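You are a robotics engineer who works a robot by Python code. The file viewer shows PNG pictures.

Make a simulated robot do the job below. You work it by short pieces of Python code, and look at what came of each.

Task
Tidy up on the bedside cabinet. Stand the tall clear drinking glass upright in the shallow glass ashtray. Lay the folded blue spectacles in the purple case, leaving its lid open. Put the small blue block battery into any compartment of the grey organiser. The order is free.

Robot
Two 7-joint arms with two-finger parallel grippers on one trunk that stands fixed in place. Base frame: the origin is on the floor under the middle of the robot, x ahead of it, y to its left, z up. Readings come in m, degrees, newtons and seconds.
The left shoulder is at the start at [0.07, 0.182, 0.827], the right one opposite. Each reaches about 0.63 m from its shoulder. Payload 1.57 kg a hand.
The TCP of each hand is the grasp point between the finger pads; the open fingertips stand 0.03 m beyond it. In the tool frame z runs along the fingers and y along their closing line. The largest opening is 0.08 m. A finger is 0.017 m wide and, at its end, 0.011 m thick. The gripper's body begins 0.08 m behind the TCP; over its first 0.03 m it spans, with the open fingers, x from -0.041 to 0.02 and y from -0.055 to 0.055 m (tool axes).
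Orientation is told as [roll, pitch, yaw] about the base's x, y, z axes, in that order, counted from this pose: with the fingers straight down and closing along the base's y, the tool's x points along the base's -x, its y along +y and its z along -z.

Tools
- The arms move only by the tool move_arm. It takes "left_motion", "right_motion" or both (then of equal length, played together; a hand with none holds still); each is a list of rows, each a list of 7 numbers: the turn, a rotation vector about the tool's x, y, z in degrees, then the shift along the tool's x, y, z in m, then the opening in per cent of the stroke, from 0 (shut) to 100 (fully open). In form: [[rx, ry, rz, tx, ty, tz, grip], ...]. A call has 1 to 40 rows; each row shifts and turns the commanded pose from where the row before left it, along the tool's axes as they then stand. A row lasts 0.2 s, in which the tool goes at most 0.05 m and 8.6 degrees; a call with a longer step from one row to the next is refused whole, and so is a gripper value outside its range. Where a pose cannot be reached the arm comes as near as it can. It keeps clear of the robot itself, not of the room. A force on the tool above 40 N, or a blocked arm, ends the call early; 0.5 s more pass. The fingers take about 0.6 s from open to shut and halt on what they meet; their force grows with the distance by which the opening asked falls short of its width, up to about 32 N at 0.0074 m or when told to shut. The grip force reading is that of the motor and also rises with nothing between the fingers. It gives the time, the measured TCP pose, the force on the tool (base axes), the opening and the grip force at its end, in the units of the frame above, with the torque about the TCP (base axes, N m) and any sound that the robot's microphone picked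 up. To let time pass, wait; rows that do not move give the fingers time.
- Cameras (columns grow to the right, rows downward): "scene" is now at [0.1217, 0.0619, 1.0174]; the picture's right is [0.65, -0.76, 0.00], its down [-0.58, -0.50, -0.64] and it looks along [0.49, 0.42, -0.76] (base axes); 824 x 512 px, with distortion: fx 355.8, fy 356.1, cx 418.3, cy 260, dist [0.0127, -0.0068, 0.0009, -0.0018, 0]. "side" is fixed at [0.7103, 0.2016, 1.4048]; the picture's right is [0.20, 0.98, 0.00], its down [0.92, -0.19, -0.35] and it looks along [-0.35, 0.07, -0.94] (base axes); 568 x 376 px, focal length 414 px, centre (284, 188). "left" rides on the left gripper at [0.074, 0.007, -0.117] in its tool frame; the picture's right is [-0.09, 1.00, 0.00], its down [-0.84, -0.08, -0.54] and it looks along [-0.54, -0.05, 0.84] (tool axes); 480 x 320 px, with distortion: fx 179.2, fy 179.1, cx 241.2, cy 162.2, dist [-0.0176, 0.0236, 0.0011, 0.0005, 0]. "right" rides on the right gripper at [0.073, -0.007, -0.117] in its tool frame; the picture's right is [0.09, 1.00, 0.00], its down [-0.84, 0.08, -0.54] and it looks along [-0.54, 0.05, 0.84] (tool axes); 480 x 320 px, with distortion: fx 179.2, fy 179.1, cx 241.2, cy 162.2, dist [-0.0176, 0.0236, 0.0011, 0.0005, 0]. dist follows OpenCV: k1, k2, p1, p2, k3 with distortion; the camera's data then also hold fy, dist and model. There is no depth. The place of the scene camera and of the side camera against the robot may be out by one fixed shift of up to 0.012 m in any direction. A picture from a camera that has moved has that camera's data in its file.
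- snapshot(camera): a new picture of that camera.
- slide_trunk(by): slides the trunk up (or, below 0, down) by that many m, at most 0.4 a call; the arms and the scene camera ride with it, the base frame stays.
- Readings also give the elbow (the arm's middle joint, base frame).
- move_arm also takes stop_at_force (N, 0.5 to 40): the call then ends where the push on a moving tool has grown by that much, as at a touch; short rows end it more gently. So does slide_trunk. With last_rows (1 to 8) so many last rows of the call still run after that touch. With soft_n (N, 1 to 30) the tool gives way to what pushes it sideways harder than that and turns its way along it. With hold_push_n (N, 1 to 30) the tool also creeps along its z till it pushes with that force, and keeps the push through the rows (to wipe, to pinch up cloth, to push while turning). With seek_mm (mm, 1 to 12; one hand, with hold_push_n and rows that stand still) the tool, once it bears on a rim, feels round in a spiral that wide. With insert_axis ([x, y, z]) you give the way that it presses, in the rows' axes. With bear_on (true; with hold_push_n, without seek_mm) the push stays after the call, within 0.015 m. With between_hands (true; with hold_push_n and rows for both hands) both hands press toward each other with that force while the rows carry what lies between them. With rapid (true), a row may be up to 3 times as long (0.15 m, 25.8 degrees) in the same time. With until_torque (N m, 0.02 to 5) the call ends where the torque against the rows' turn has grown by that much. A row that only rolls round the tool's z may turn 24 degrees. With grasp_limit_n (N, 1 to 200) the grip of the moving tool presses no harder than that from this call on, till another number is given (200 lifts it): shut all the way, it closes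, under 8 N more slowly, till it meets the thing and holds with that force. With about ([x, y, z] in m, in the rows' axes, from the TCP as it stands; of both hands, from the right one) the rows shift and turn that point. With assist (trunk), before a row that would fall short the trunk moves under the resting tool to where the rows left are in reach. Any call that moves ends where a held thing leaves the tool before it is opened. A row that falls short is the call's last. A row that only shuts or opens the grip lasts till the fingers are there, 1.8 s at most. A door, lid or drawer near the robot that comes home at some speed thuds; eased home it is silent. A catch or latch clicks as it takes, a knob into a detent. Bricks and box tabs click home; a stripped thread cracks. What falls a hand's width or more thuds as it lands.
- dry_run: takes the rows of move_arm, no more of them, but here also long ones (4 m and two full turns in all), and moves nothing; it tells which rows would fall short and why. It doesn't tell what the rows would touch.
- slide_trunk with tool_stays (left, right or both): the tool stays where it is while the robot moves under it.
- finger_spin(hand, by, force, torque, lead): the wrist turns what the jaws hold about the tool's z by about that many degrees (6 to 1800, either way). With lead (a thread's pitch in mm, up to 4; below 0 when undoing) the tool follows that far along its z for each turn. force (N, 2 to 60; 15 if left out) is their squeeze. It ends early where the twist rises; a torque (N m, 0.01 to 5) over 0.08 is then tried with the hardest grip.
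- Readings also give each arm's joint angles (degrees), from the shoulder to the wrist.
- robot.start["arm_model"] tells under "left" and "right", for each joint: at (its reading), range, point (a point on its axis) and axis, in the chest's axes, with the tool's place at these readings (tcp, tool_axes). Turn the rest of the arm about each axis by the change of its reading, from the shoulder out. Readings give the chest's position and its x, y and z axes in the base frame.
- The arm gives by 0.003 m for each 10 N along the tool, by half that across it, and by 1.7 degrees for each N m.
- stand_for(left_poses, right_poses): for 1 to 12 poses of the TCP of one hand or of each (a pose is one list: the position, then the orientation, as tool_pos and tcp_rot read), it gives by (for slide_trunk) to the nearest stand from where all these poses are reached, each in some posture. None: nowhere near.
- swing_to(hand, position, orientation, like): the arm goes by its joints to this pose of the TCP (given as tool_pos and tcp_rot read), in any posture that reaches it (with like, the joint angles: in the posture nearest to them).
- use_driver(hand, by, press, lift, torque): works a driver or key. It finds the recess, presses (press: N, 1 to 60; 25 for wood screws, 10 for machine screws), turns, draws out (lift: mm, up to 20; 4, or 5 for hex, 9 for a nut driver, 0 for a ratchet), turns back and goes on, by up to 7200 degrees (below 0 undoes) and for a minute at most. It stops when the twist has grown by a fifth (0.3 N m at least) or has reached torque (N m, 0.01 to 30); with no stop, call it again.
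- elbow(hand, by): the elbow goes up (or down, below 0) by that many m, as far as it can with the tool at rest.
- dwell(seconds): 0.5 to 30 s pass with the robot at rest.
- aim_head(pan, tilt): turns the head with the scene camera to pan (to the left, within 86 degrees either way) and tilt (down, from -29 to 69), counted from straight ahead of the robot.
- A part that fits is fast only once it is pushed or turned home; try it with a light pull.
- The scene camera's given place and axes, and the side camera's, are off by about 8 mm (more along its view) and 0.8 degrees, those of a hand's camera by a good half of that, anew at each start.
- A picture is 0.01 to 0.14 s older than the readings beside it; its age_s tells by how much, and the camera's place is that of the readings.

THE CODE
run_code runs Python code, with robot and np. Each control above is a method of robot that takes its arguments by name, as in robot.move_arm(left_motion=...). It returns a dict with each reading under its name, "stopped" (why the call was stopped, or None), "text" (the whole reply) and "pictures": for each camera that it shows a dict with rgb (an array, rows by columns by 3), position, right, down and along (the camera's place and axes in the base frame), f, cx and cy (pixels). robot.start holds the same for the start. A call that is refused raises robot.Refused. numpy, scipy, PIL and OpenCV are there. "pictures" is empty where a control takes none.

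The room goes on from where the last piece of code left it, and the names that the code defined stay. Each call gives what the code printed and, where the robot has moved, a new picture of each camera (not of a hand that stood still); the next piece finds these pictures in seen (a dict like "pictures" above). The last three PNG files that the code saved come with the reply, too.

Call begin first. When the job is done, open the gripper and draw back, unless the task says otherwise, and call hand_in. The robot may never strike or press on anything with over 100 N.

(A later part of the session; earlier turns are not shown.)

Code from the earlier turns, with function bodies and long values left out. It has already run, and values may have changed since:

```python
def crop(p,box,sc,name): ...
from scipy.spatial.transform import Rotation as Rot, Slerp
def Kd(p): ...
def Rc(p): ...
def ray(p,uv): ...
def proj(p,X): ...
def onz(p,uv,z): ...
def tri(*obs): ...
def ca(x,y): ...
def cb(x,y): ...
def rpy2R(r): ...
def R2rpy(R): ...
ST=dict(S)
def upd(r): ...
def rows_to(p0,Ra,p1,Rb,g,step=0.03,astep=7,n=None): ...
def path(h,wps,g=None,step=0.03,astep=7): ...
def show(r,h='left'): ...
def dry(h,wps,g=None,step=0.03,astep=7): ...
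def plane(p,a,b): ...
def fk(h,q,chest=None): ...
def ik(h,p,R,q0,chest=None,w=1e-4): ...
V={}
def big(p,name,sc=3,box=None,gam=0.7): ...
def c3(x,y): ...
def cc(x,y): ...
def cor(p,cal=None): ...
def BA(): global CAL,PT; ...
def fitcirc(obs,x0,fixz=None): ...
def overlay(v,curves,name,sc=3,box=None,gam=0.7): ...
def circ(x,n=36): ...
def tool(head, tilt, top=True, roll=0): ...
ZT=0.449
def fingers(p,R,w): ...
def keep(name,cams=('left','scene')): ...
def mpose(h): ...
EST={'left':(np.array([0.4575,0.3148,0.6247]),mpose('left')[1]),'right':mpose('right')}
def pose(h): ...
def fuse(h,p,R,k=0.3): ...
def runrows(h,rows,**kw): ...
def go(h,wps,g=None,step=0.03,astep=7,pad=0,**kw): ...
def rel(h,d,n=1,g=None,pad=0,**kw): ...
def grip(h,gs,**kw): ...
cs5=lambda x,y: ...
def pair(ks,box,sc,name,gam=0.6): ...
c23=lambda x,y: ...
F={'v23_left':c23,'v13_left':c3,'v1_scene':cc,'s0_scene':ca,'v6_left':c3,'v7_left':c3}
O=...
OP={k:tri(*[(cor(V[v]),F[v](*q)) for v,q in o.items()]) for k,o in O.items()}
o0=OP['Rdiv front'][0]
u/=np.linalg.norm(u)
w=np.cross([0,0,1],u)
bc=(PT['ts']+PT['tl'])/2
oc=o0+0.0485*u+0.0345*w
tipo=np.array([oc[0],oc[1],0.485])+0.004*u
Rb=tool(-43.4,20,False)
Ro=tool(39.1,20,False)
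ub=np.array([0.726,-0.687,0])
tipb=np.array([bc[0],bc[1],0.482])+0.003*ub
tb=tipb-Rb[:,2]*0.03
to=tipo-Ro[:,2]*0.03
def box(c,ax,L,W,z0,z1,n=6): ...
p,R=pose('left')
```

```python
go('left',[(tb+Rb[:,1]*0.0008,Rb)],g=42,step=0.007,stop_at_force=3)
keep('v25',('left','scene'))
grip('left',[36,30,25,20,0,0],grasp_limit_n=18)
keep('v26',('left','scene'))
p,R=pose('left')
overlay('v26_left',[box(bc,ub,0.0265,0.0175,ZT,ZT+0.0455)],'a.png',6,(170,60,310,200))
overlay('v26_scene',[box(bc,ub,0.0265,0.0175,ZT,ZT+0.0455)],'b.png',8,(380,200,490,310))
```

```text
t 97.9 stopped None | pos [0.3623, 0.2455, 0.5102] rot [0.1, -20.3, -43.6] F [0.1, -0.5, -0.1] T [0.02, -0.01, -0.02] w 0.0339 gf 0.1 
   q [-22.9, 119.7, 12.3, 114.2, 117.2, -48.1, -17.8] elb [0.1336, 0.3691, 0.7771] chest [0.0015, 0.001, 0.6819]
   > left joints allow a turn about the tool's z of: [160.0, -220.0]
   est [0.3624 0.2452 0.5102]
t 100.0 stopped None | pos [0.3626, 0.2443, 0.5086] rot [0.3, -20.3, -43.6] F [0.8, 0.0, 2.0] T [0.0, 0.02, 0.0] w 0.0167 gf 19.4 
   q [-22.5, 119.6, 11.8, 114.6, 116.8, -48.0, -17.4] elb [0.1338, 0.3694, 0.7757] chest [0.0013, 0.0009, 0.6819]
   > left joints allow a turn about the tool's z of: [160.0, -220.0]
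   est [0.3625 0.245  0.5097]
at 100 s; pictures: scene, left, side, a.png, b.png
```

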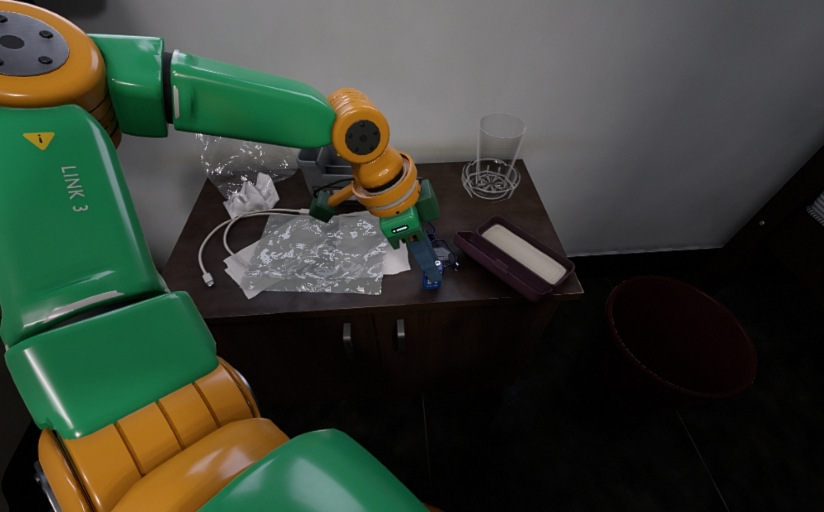

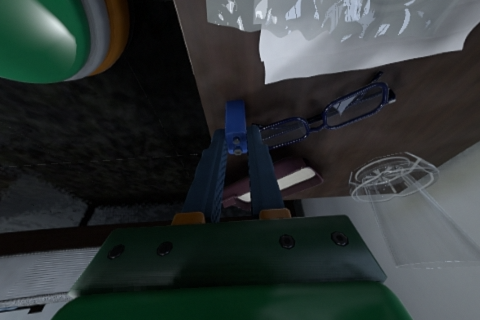

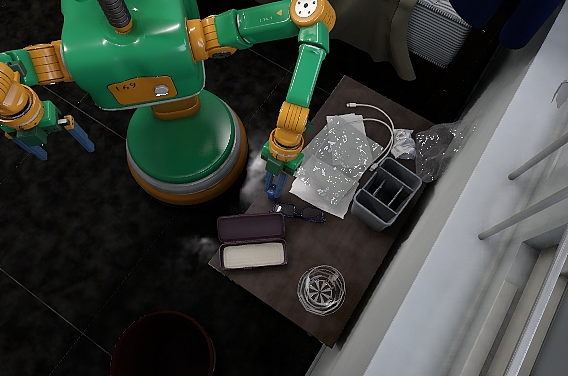

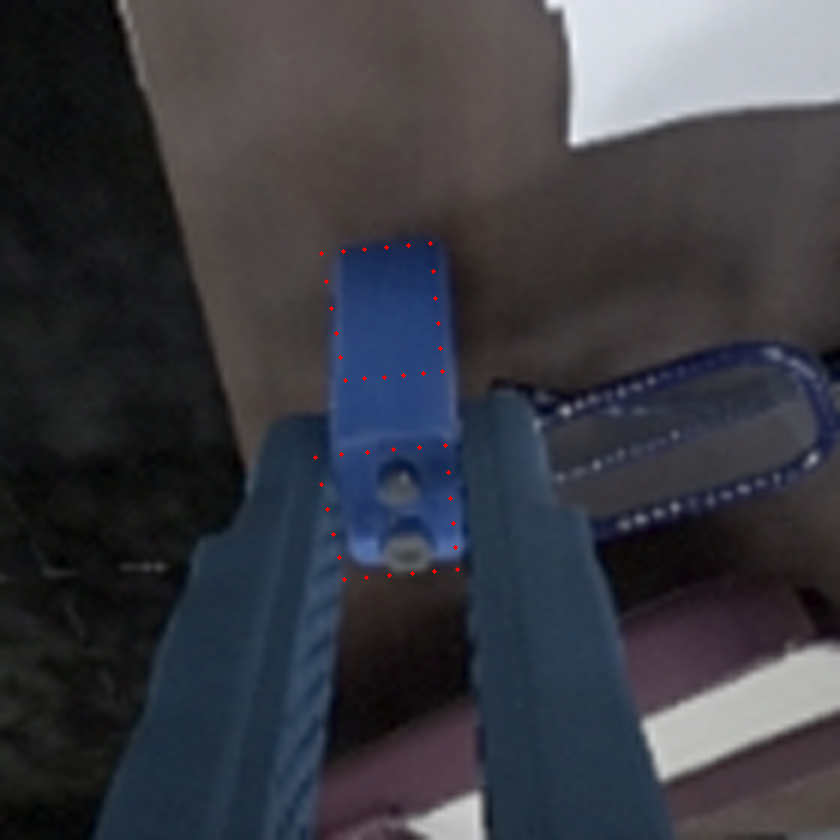

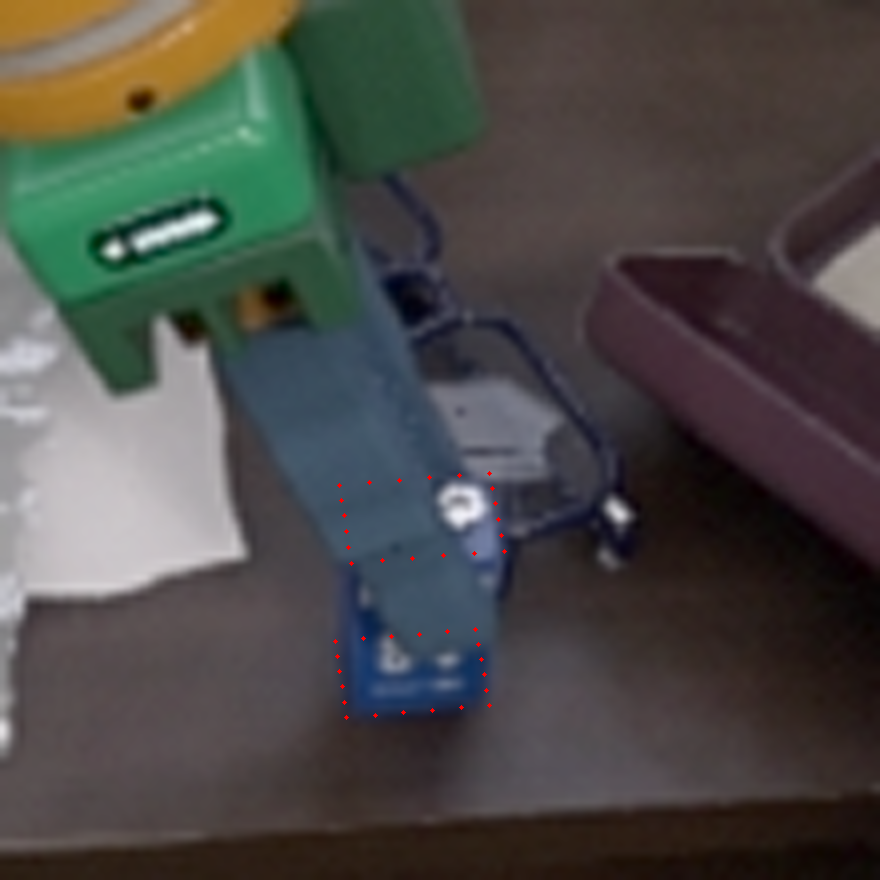

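```python
pb,Rb_=pose('left')
bcen=np.r_[bc[:2],ZT]+Rb_[:,1]*0.0008
bT=Rb_.T@(box(bcen,ub,0.0265,0.0175,ZT,ZT+0.0455)-pb).T
footT=Rb_.T@(bcen-pb);print(footT)
rel('left',[0,0,0.02],n=4)
def trunk(by,**kw):
    p,R=pose('left');c0=ST['chest position'][2]
    r=upd(robot.slide_trunk(by=by,**kw));show(r)
    if 'tool_stays' in kw: fuse('left',p,R,0.6)
    else: fuse('left',p+[0,0,by],R,1 if r.get('stopped') else 0.6)
    print('   est',EST['left'][0]);return r
trunk(0.10)
Ro=Rot.from_euler('z',82.5,degrees=True).as_matrix()@Rb_
oc=o0+0.0495*u+0.0345*w
tgt=np.r_[oc[:2],ZT+0.12]-Ro@footT;print(tgt)
go('left',[(tgt-0.03*u,Ro),(tgt,Ro)],step=0.015,astep=5)
keep('v27',('left','scene','side'))
def comp():
    out=[]
    for s in np.linspace(0,1,10):
        out+=[np.r_[(o0+0.0275*u+0.069*s*w)[:2],0.513],np.r_[(o0+0.0685*u+0.069*s*w)[:2],0.536],np.r_[(o0+0.094*s*u)[:2],0.542],np.r_[(o0+0.094*s*u+0.0695*w)[:2],0.542]]
    return np.array(out)
p,R=pose('left');cur=[(R@bT).T+p,comp()]
overlay('v27_left',cur,'a.png',5,(130,20,350,220));overlay('v27_side',cur,'b.png',9,(340,130,450,240))
```

```text
[0.0142 0.     0.0595]
t 101.2 stopped None | pos [0.3628, 0.245, 0.5289] rot [0.2, -20.2, -43.6] F [0.2, -0.1, -0.2] T [0.01, -0.02, 0.0] w 0.0167 gf 19.0 
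   q [-19.1, 119.9, 13.3, 113.8, 119.6, -52.5, -18.0] elb [0.1288, 0.3711, 0.7784] chest [0.0015, 0.001, 0.6819]
   > left joints allow a turn about the tool's z of: [160.0, -150.0]
   est [0.3626 0.245  0.5295]
t 103.0 stopped None | pos [0.3614, 0.2455, 0.6288] rot [0.2, -20.2, -43.6] F [0.6, 0.2, -1.2] T [-0.01, -0.01, 0.0] w 0.0167 gf 18.9 
   q [-18.8, 119.6, 13.0, 114.1, 119.3, -52.5, -17.8] elb [0.1286, 0.3663, 0.8812] chest [0.0007, 0.0001, 0.7816]
   est [0.3619 0.2453 0.6291]
[0.4351 0.4867 0.6297]
t 107.9 stopped None | pos [0.4356, 0.4866, 0.6297] rot [-0.1, -19.8, 39.0] F [0.0, 0.5, -0.4] T [-0.01, -0.01, 0.01] w 0.0167 gf 18.9 
   q [-54.2, 130.8, 16.6, 44.4, 132.6, -60.1, 16.2] elb [0.2023, 0.3429, 0.8482] chest [0.0013, 0.0001, 0.7805]
   > left joints allow a turn about the tool's z of: [190.0, -160.0]
   est [0.4353 0.4867 0.6297]
at 108 s; pictures: scene, right, left, side, a.png, b.png
```

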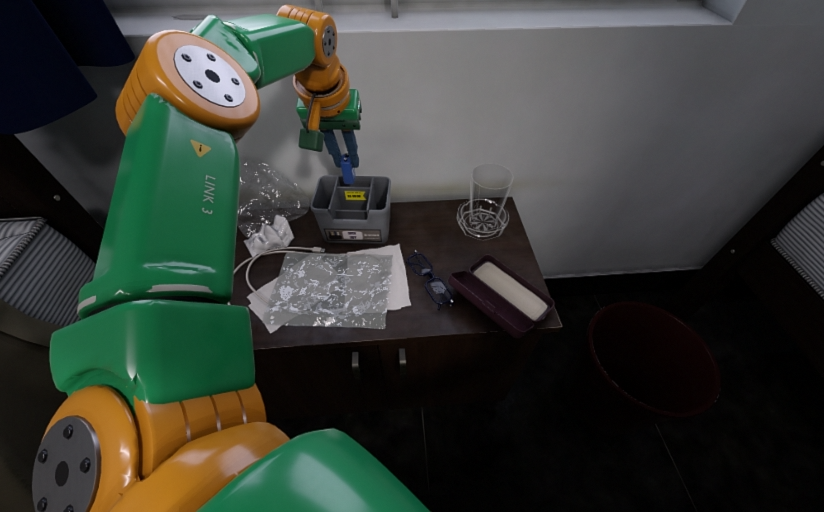

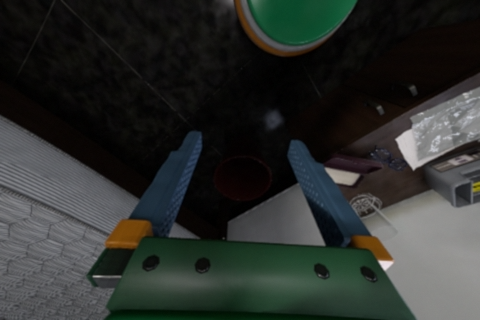

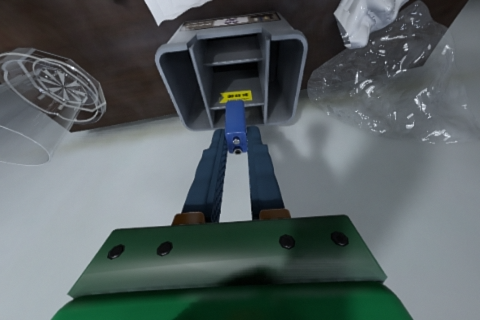

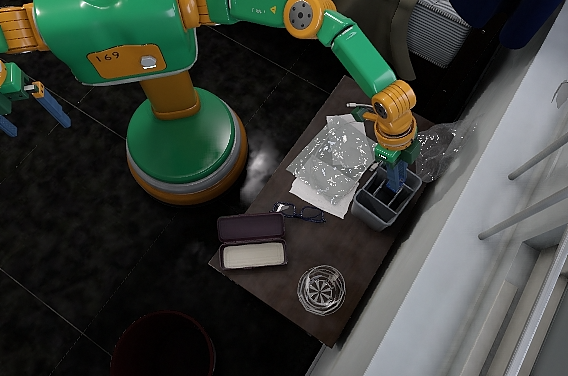

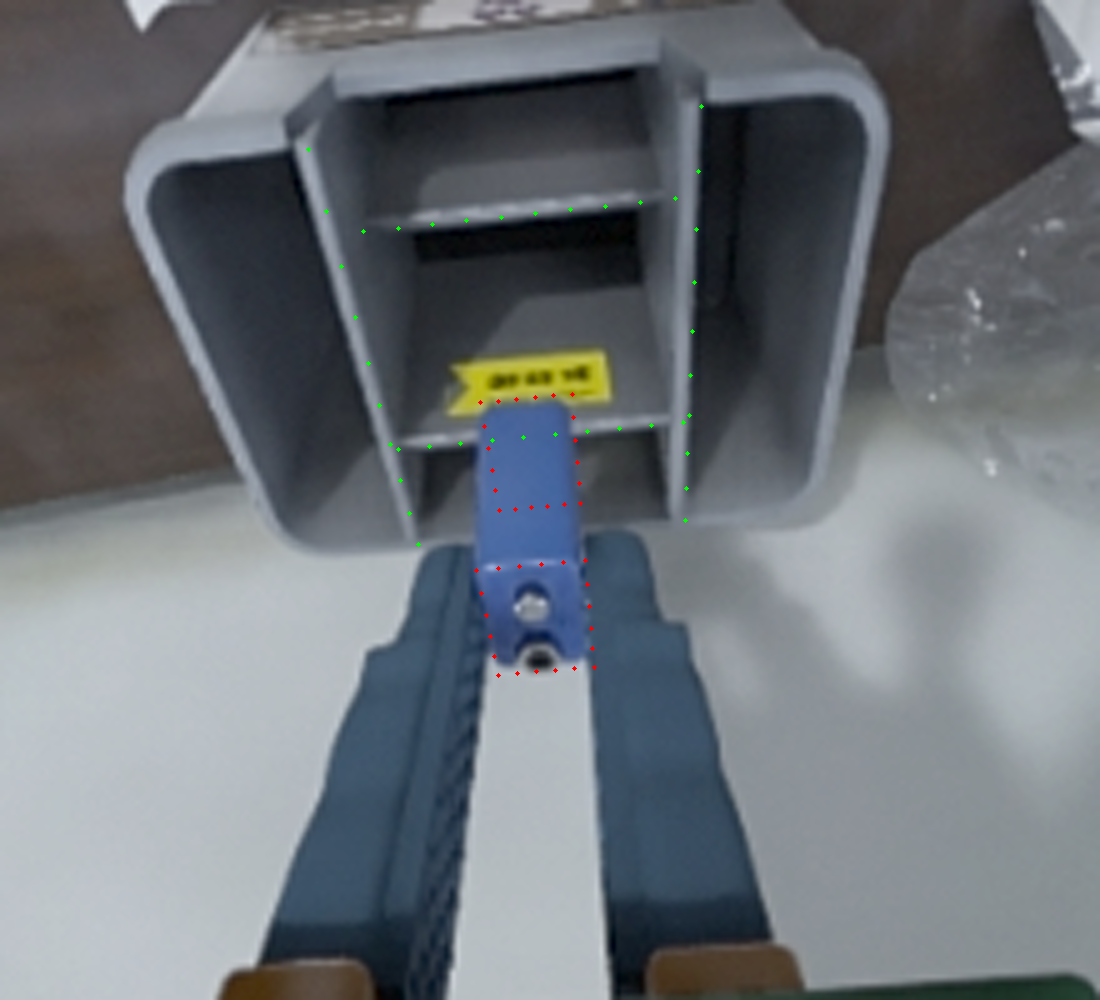

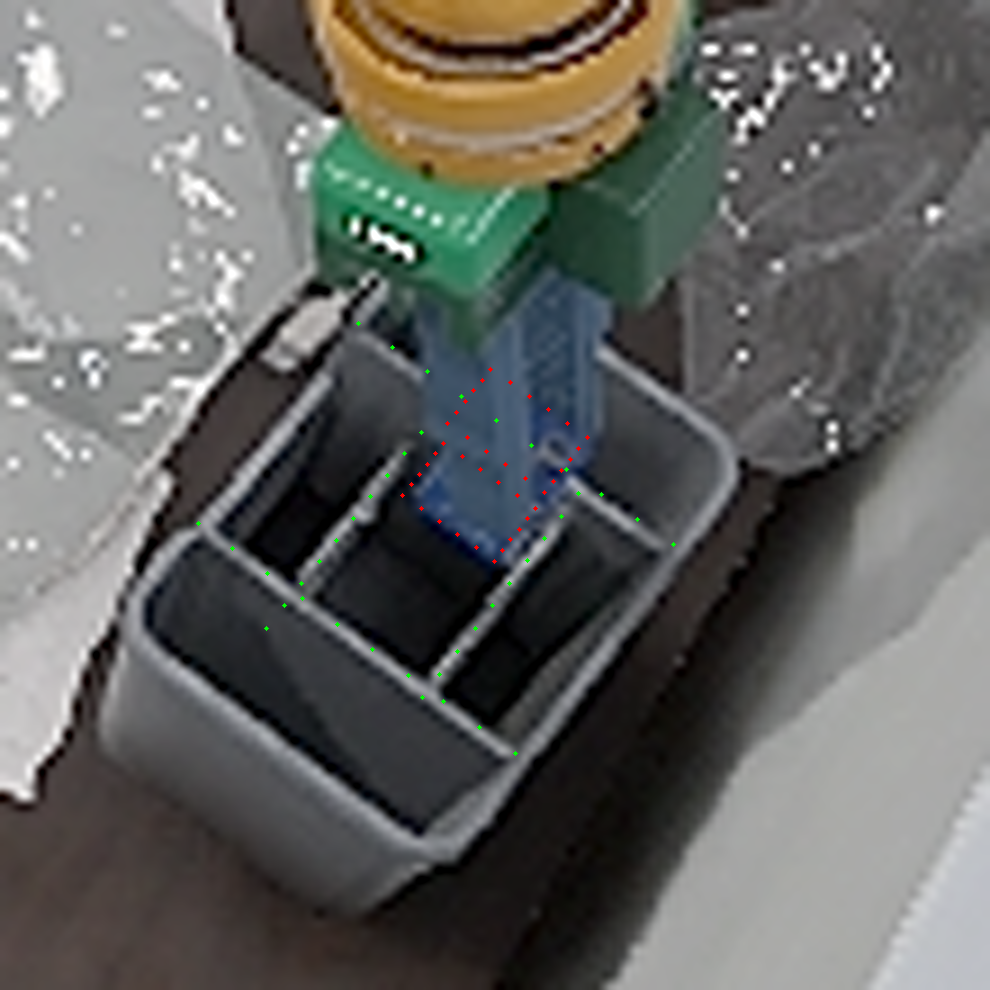

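```python
rel('left',-0.0012*u-0.0005*w,n=1,pad=1)
r=trunk(-0.065,stop_at_force=2.5)
keep('v28',('left','scene','side'))
p,R=pose('left');cur=[(R@bT).T+p,comp()];print('foot',p+R@footT,(p+R@footT-o0)@u,(p+R@footT-o0)@w)
overlay('v28_left',cur,'a.png',5,(130,20,350,220));overlay('v28_side',cur,'b.png',9,(340,130,450,240))
```

```text
t 108.3 stopped None | pos [0.4363, 0.4848, 0.6306] rot [0.2, -19.9, 38.8] F [-0.7, 0.2, -0.7] T [0.01, -0.03, -0.01] w 0.0167 gf 18.9 
   q [-53.1, 130.6, 16.0, 46.0, 131.9, -59.6, 17.2] elb [0.2007, 0.3437, 0.8523] chest [0.0013, 0.0, 0.7805]
   > left joints allow a turn about the tool's z of: [190.0, -160.0]
   est [0.4351 0.4853 0.63  ]
t 112.8 stopped None | pos [0.4358, 0.4859, 0.5654] rot [0.0, -19.9, 38.9] F [-0.3, 0.3, 0.0] T [0.02, 0.04, 0.0] w 0.0167 gf 19.1 
   q [-53.3, 131.1, 14.4, 45.7, 133.9, -59.0, 16.4] elb [0.2023, 0.3427, 0.787] chest [0.0019, 0.0008, 0.7173]
   est [0.4355 0.4857 0.5652]
foot [0.4409 0.4901 0.5045] 0.04895298736498629 0.03334449703912846
at 113 s; pictures: scene, right, left, side, a.png, b.png
```

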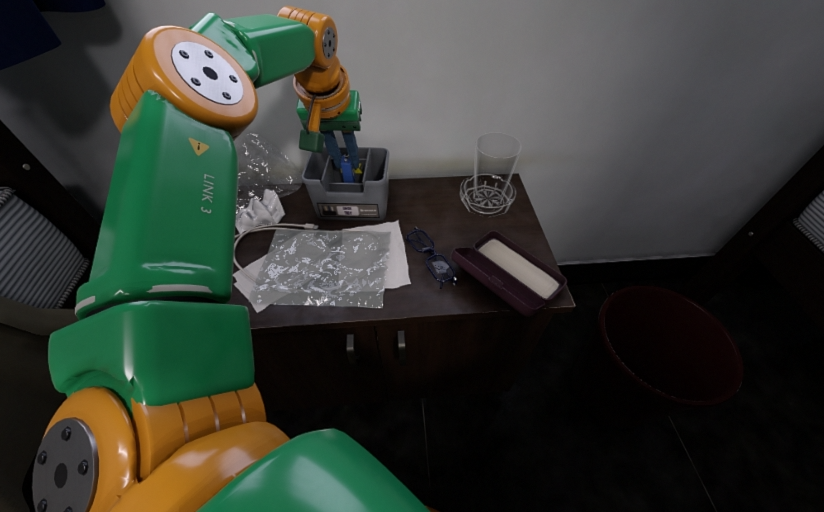

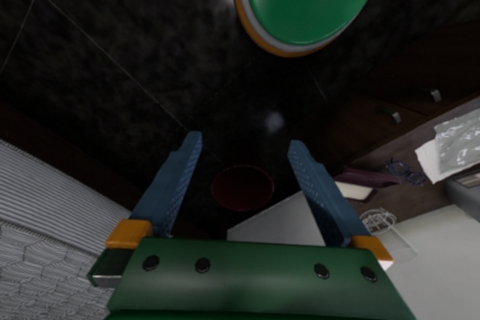

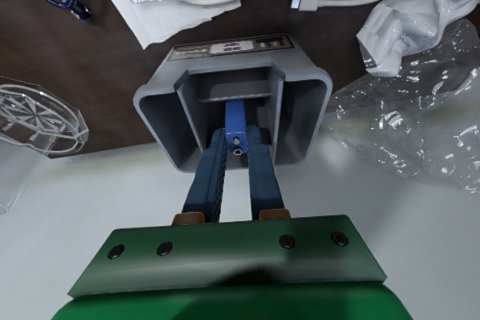

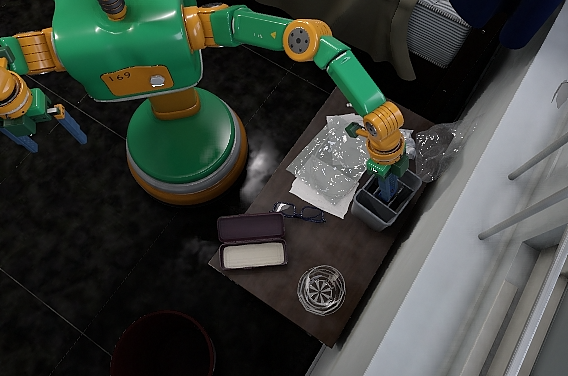

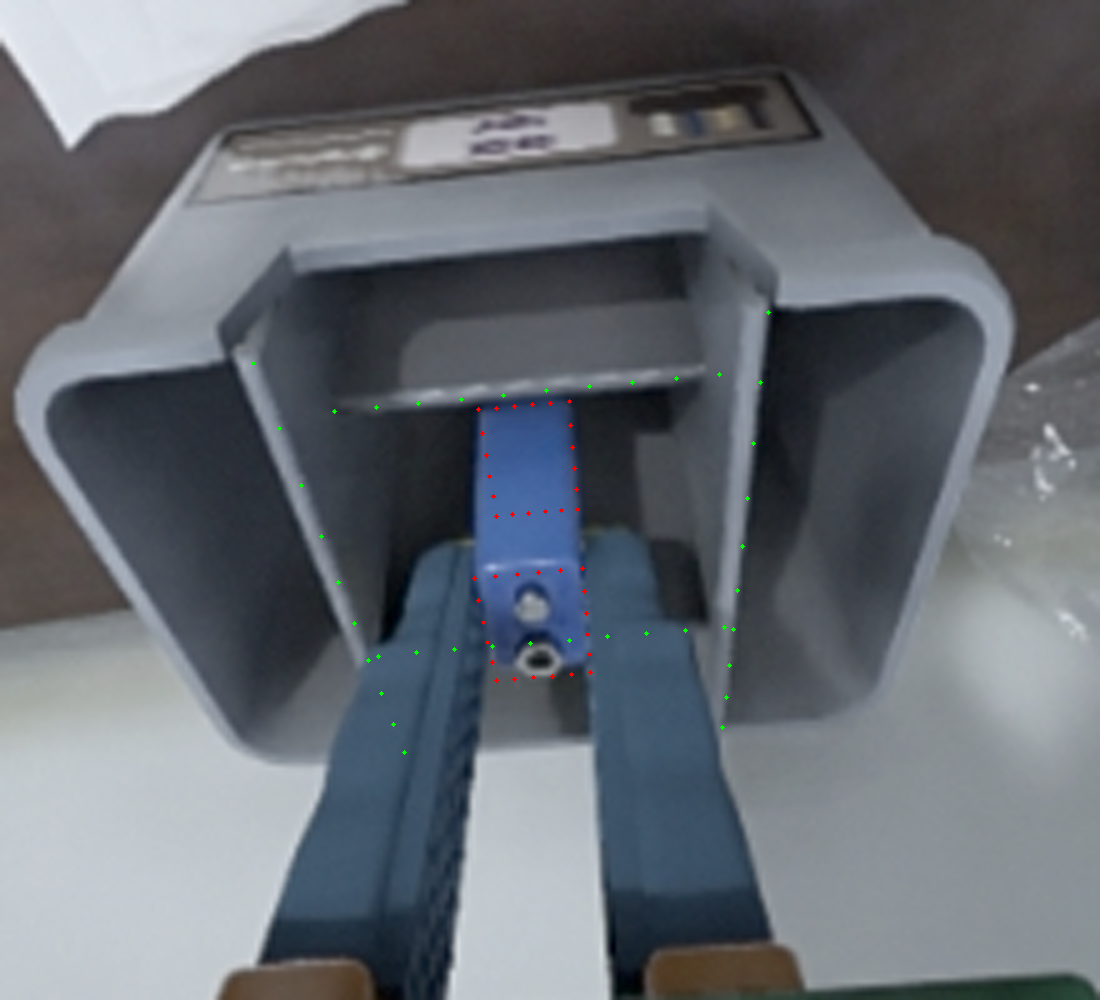

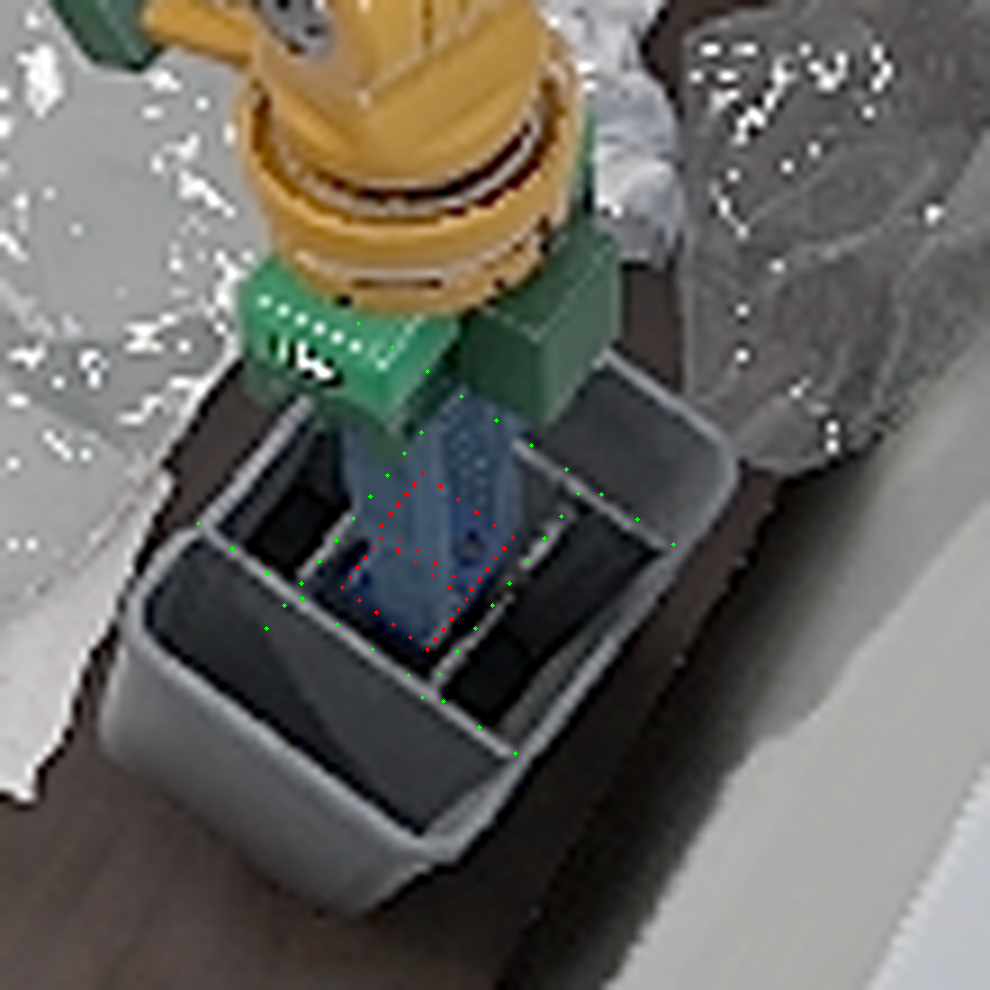

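```python
rel('left',0.001*u,n=1,pad=1)
r=trunk(-0.042,stop_at_force=2.5)
p,R=pose('left');print('foot',p+R@footT,(p+R@footT-o0)@u,(p+R@footT-o0)@w)
if not r['stopped']:
    r=rel('left',[0,0,-0.014],n=14,stop_at_force=2)
keep('v29',('left','scene','side'))
p,R=pose('left');cur=[(R@bT).T+p,comp()];print('foot',p+R@footT,(p+R@footT-o0)@u,(p+R@footT-o0)@w)
overlay('v29_left',cur,'a.png',5,(130,40,350,240));overlay('v29_side',cur,'b.png',9,(340,130,450,240))
```

```text
t 113.6 stopped None | pos [0.4364, 0.4851, 0.5668] rot [-0.1, -19.9, 38.9] F [0.1, 0.6, 0.1] T [0.01, -0.01, -0.02] w 0.0167 gf 18.9 
   q [-53.9, 131.4, 14.8, 44.9, 134.2, -59.3, 16.1] elb [0.2027, 0.3411, 0.787] chest [0.0018, 0.0008, 0.7173]
   > left joints allow a turn about the tool's z of: [190.0, -160.0]
   est [0.4363 0.4859 0.5657]
t 116.8 stopped None | pos [0.4357, 0.4865, 0.5252] rot [0.0, -19.9, 38.9] F [0.5, 0.2, 0.1] T [0.0, -0.03, 0.02] w 0.0167 gf 19.0 
   q [-54.2, 131.5, 14.2, 44.8, 134.9, -58.9, 15.8] elb [0.2028, 0.3387, 0.7459] chest [0.0013, 0.0012, 0.6772]
   est [0.436  0.4863 0.5246]
foot [0.4413 0.4906 0.4639] 0.049633009407583646 0.033512952397751664
t 120.3 stopped stopped in row 14 (left hand): the force on the tool changed by as much as was asked; the commanded pose now lies on the row's line, as far along as the tool got | pos [0.4363, 0.4852, 0.5125] rot [0.1, -19.9, 39.0] F [0.1, -0.8, 0.0] T [0.0, 0.01, 0.01] w 0.0167 gf 19.5 
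   q [-55.8, 131.0, 14.6, 45.5, 134.7, -56.9, 16.3] elb [0.203, 0.3418, 0.7404] chest [0.0012, 0.0012, 0.6772]
   > left joints allow a turn about the tool's z of: [190.0, -160.0]
   > stopped in row 14 (left hand): the force on the tool changed by as much as was asked; the commanded pose now lies on the row's line, as far along as the tool got
   est [0.4363 0.4852 0.5125]
foot [0.4416 0.4896 0.4518] 0.049210413680936246 0.03257913355902538
at 120 s; pictures: scene, right, left, side, a.png, b.png
```

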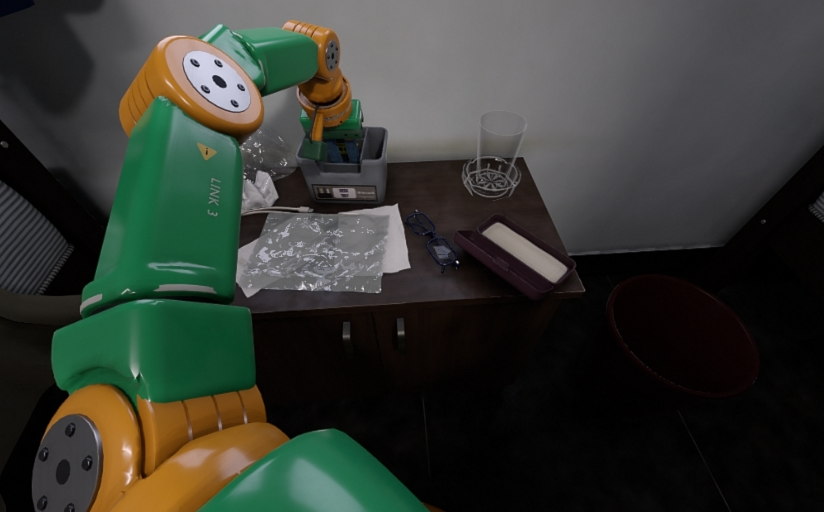

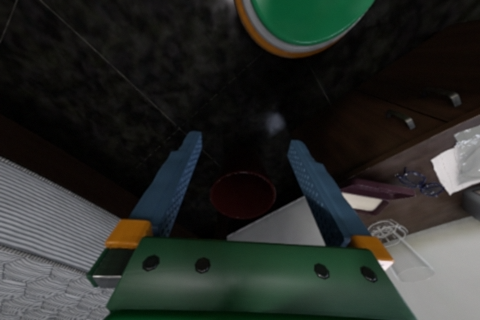

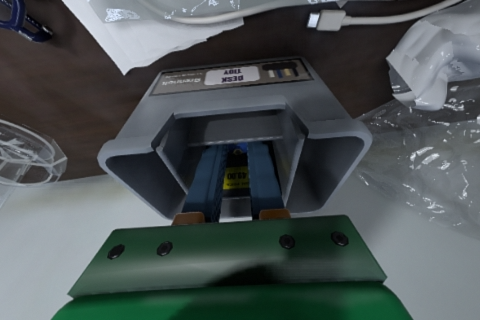

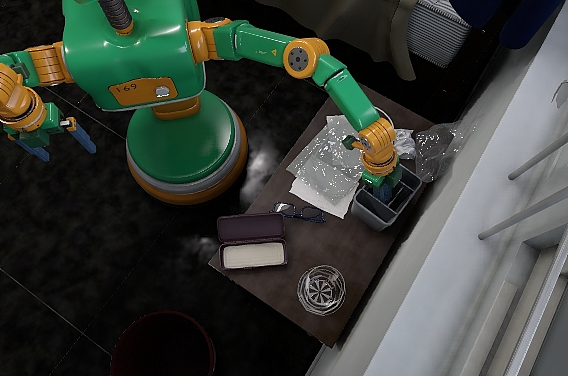

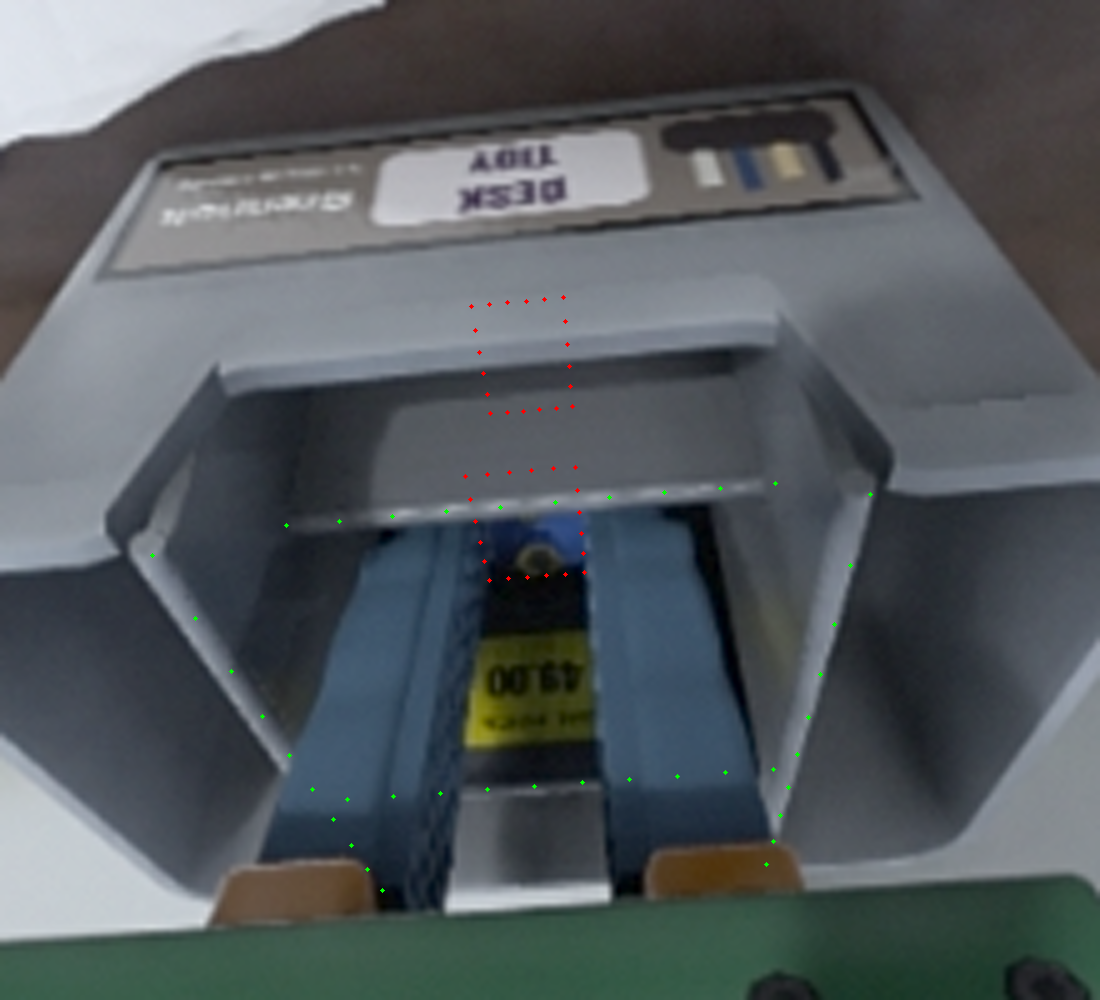

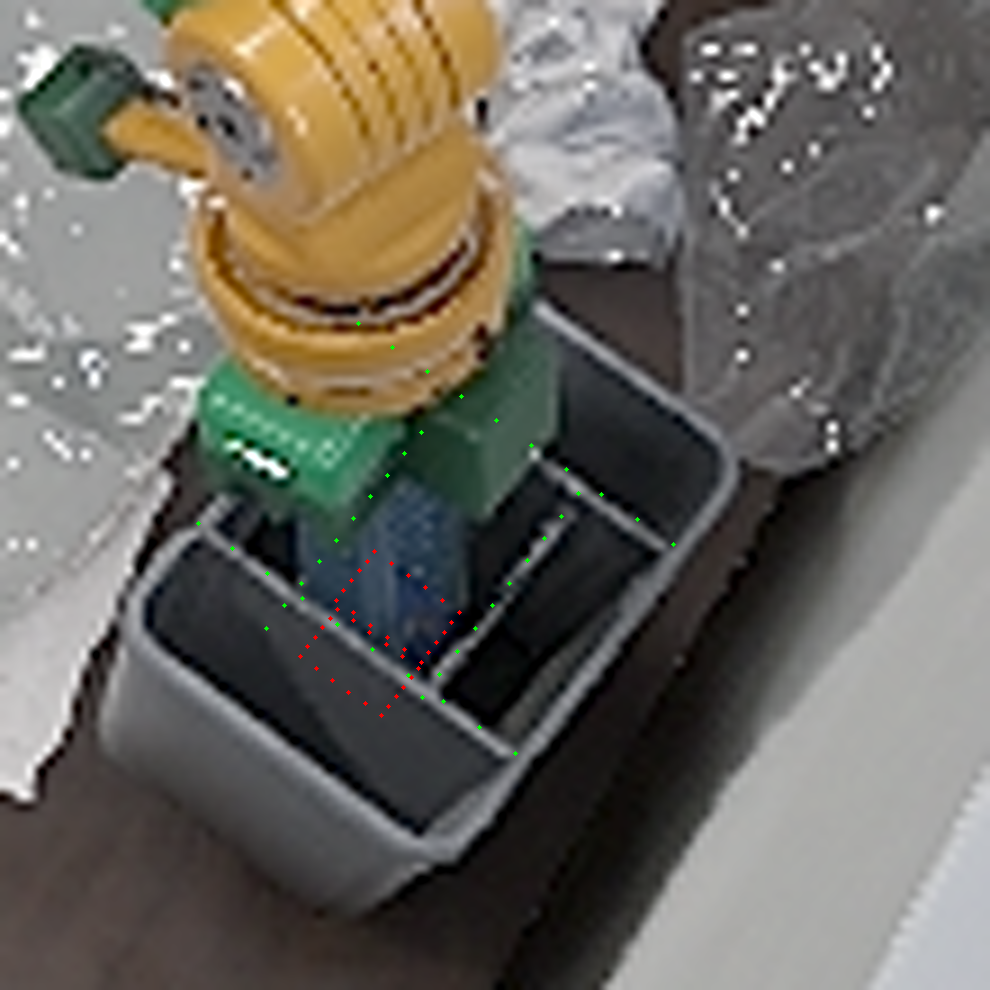

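```python
grip('left',[20,25,30,30,30])
r=trunk(0.04,stop_at_force=2.5)
keep('v30',('left','side'))
big(V['v30_left'],'a.png',5,(130,20,350,220))
```

```text
t 121.6 stopped None | pos [0.4358, 0.4848, 0.5126] rot [0.0, -20.0, 39.1] F [-0.1, 0.5, -0.6] T [0.02, 0.02, -0.01] w 0.0237 gf 0.2 
   q [-55.2, 130.8, 14.3, 46.5, 134.3, -56.5, 16.8] elb [0.204, 0.3419, 0.7421] chest [0.0012, 0.0012, 0.6772]
   > left joints allow a turn about the tool's z of: [190.0, -160.0]
   est [0.4362 0.4851 0.5125]
t 124.7 stopped None | pos [0.4365, 0.4865, 0.5516] rot [0.0, -20.0, 39.1] F [0.3, -0.9, 0.2] T [0.04, -0.02, -0.02] w 0.0237 gf 0.0 
   q [-54.8, 131.1, 13.2, 46.7, 135.3, -56.2, 16.5] elb [0.2042, 0.3418, 0.783] chest [0.001, 0.0001, 0.7161]
   est [0.4364 0.4859 0.552 ]
at 125 s; pictures: scene, right, left, side, a.png
```

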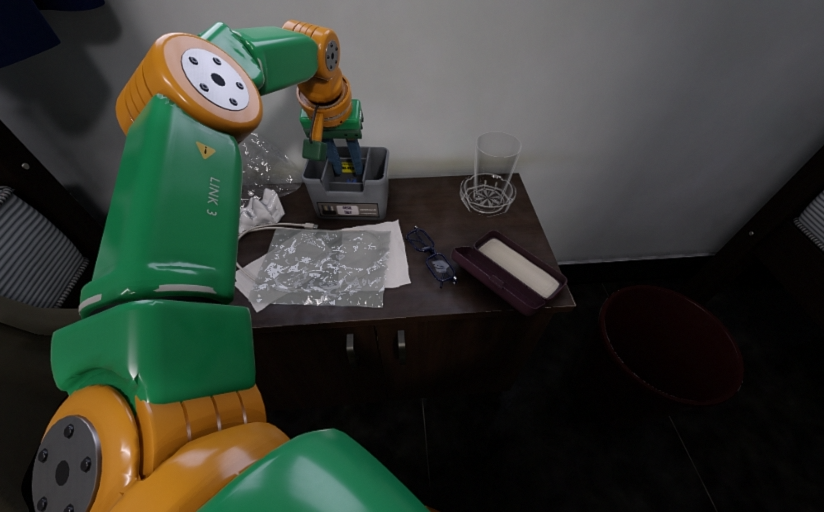

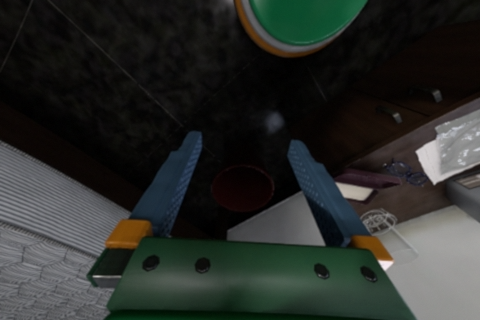

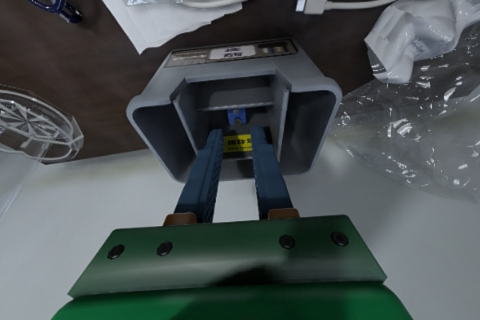

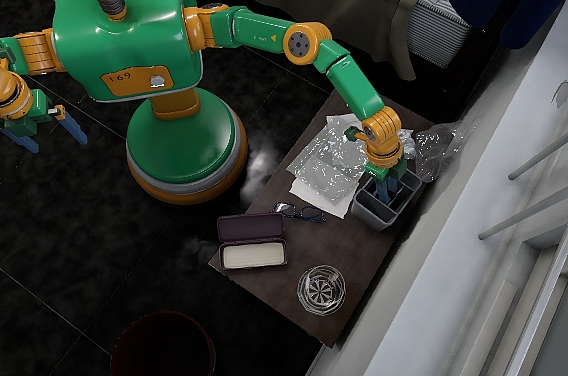

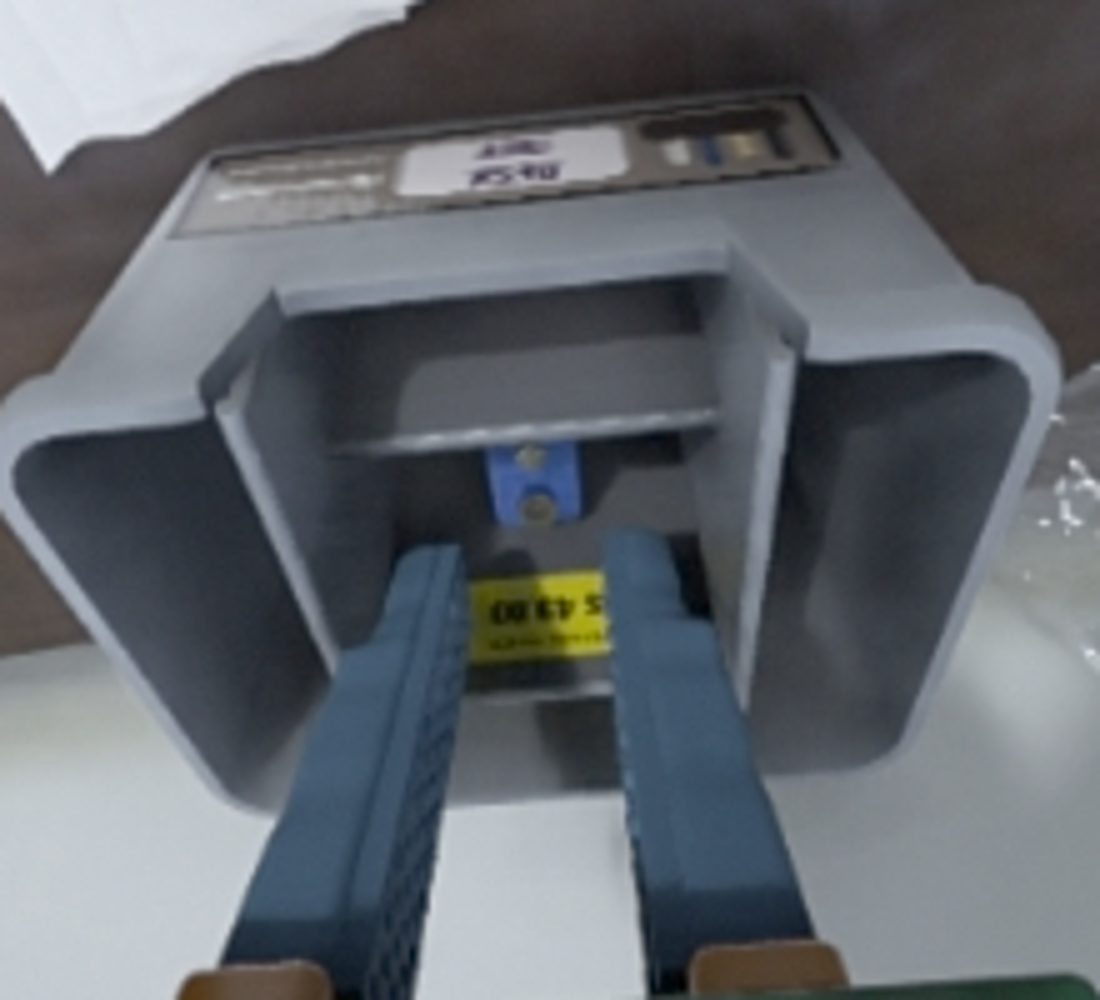

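```python
trunk(0.055)
keep('v31',('left','side'))
go('left',[([0.40,0.40,0.62],tool(20,10,False)),([0.42,0.30,0.60],[0,0,-22])],g=80,step=0.025,astep=6)
trunk(-0.085)
keep('v32',('left','scene'))
go('left',[([0.455,0.25,0.54],tool(-7,8,False))],step=0.02,astep=5)
keep('v33',('left','scene','side'))
big(V['v32_left'],'a.png',6,(130,50,350,180));big(V['v33_left'],'b.png',4,(80,20,400,240));big(V['v31_left'],'c.png',3,(130,20,350,220))
```

```text
t 126.0 stopped None | pos [0.4362, 0.4859, 0.6071] rot [0.0, -20.0, 39.1] F [-0.5, 0.6, 0.3] T [0.01, -0.01, 0.03] w 0.0237 gf 0.1 
   q [-54.8, 130.9, 13.7, 46.7, 134.7, -56.5, 16.7] elb [0.2022, 0.3461, 0.8368] chest [0.0031, 0.0006, 0.7707]
   est [0.4363 0.4859 0.607 ]
t 129.8 stopped None | pos [0.4206, 0.3011, 0.599] rot [0.2, -0.1, -22.0] F [0.2, 1.0, 0.0] T [0.05, -0.01, -0.05] w 0.0639 gf 0.1 
   q [-52.2, 141.5, 27.6, 70.2, 131.5, -70.5, -14.0] elb [0.2202, 0.3101, 0.8658] chest [0.0031, 0.0001, 0.7707]
   > left joints allow a turn about the tool's z of: [160.0, -190.0]
   est [0.4202 0.3003 0.5997]
t 131.4 stopped None | pos [0.42, 0.3007, 0.5146] rot [0.2, -0.1, -22.0] F [-0.5, 1.0, -1.0] T [-0.02, 0.0, 0.01] w 0.0639 gf 0.0 
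   q [-52.8, 140.8, 29.0, 70.4, 130.1, -70.8, -13.3] elb [0.2197, 0.3138, 0.7787] chest [0.0018, 0.0008, 0.6879]
   est [0.4201 0.3006 0.5146]
t 132.6 stopped None | pos [0.4558, 0.2488, 0.54] rot [-0.1, -7.6, -7.0] F [0.4, -0.7, -0.6] T [0.01, -0.04, -0.02] w 0.0639 gf 0.0 
   q [-53.5, 145.3, 37.9, 70.7, 126.9, -68.4, 10.8] elb [0.2303, 0.2966, 0.7851] chest [0.002, -0.0006, 0.6873]
   > left joints allow a turn about the tool's z of: [190.0, -160.0]
   est [0.4552 0.2496 0.54  ]
at 133 s; pictures: scene, right, left, side, a.png, b.png, c.png
```

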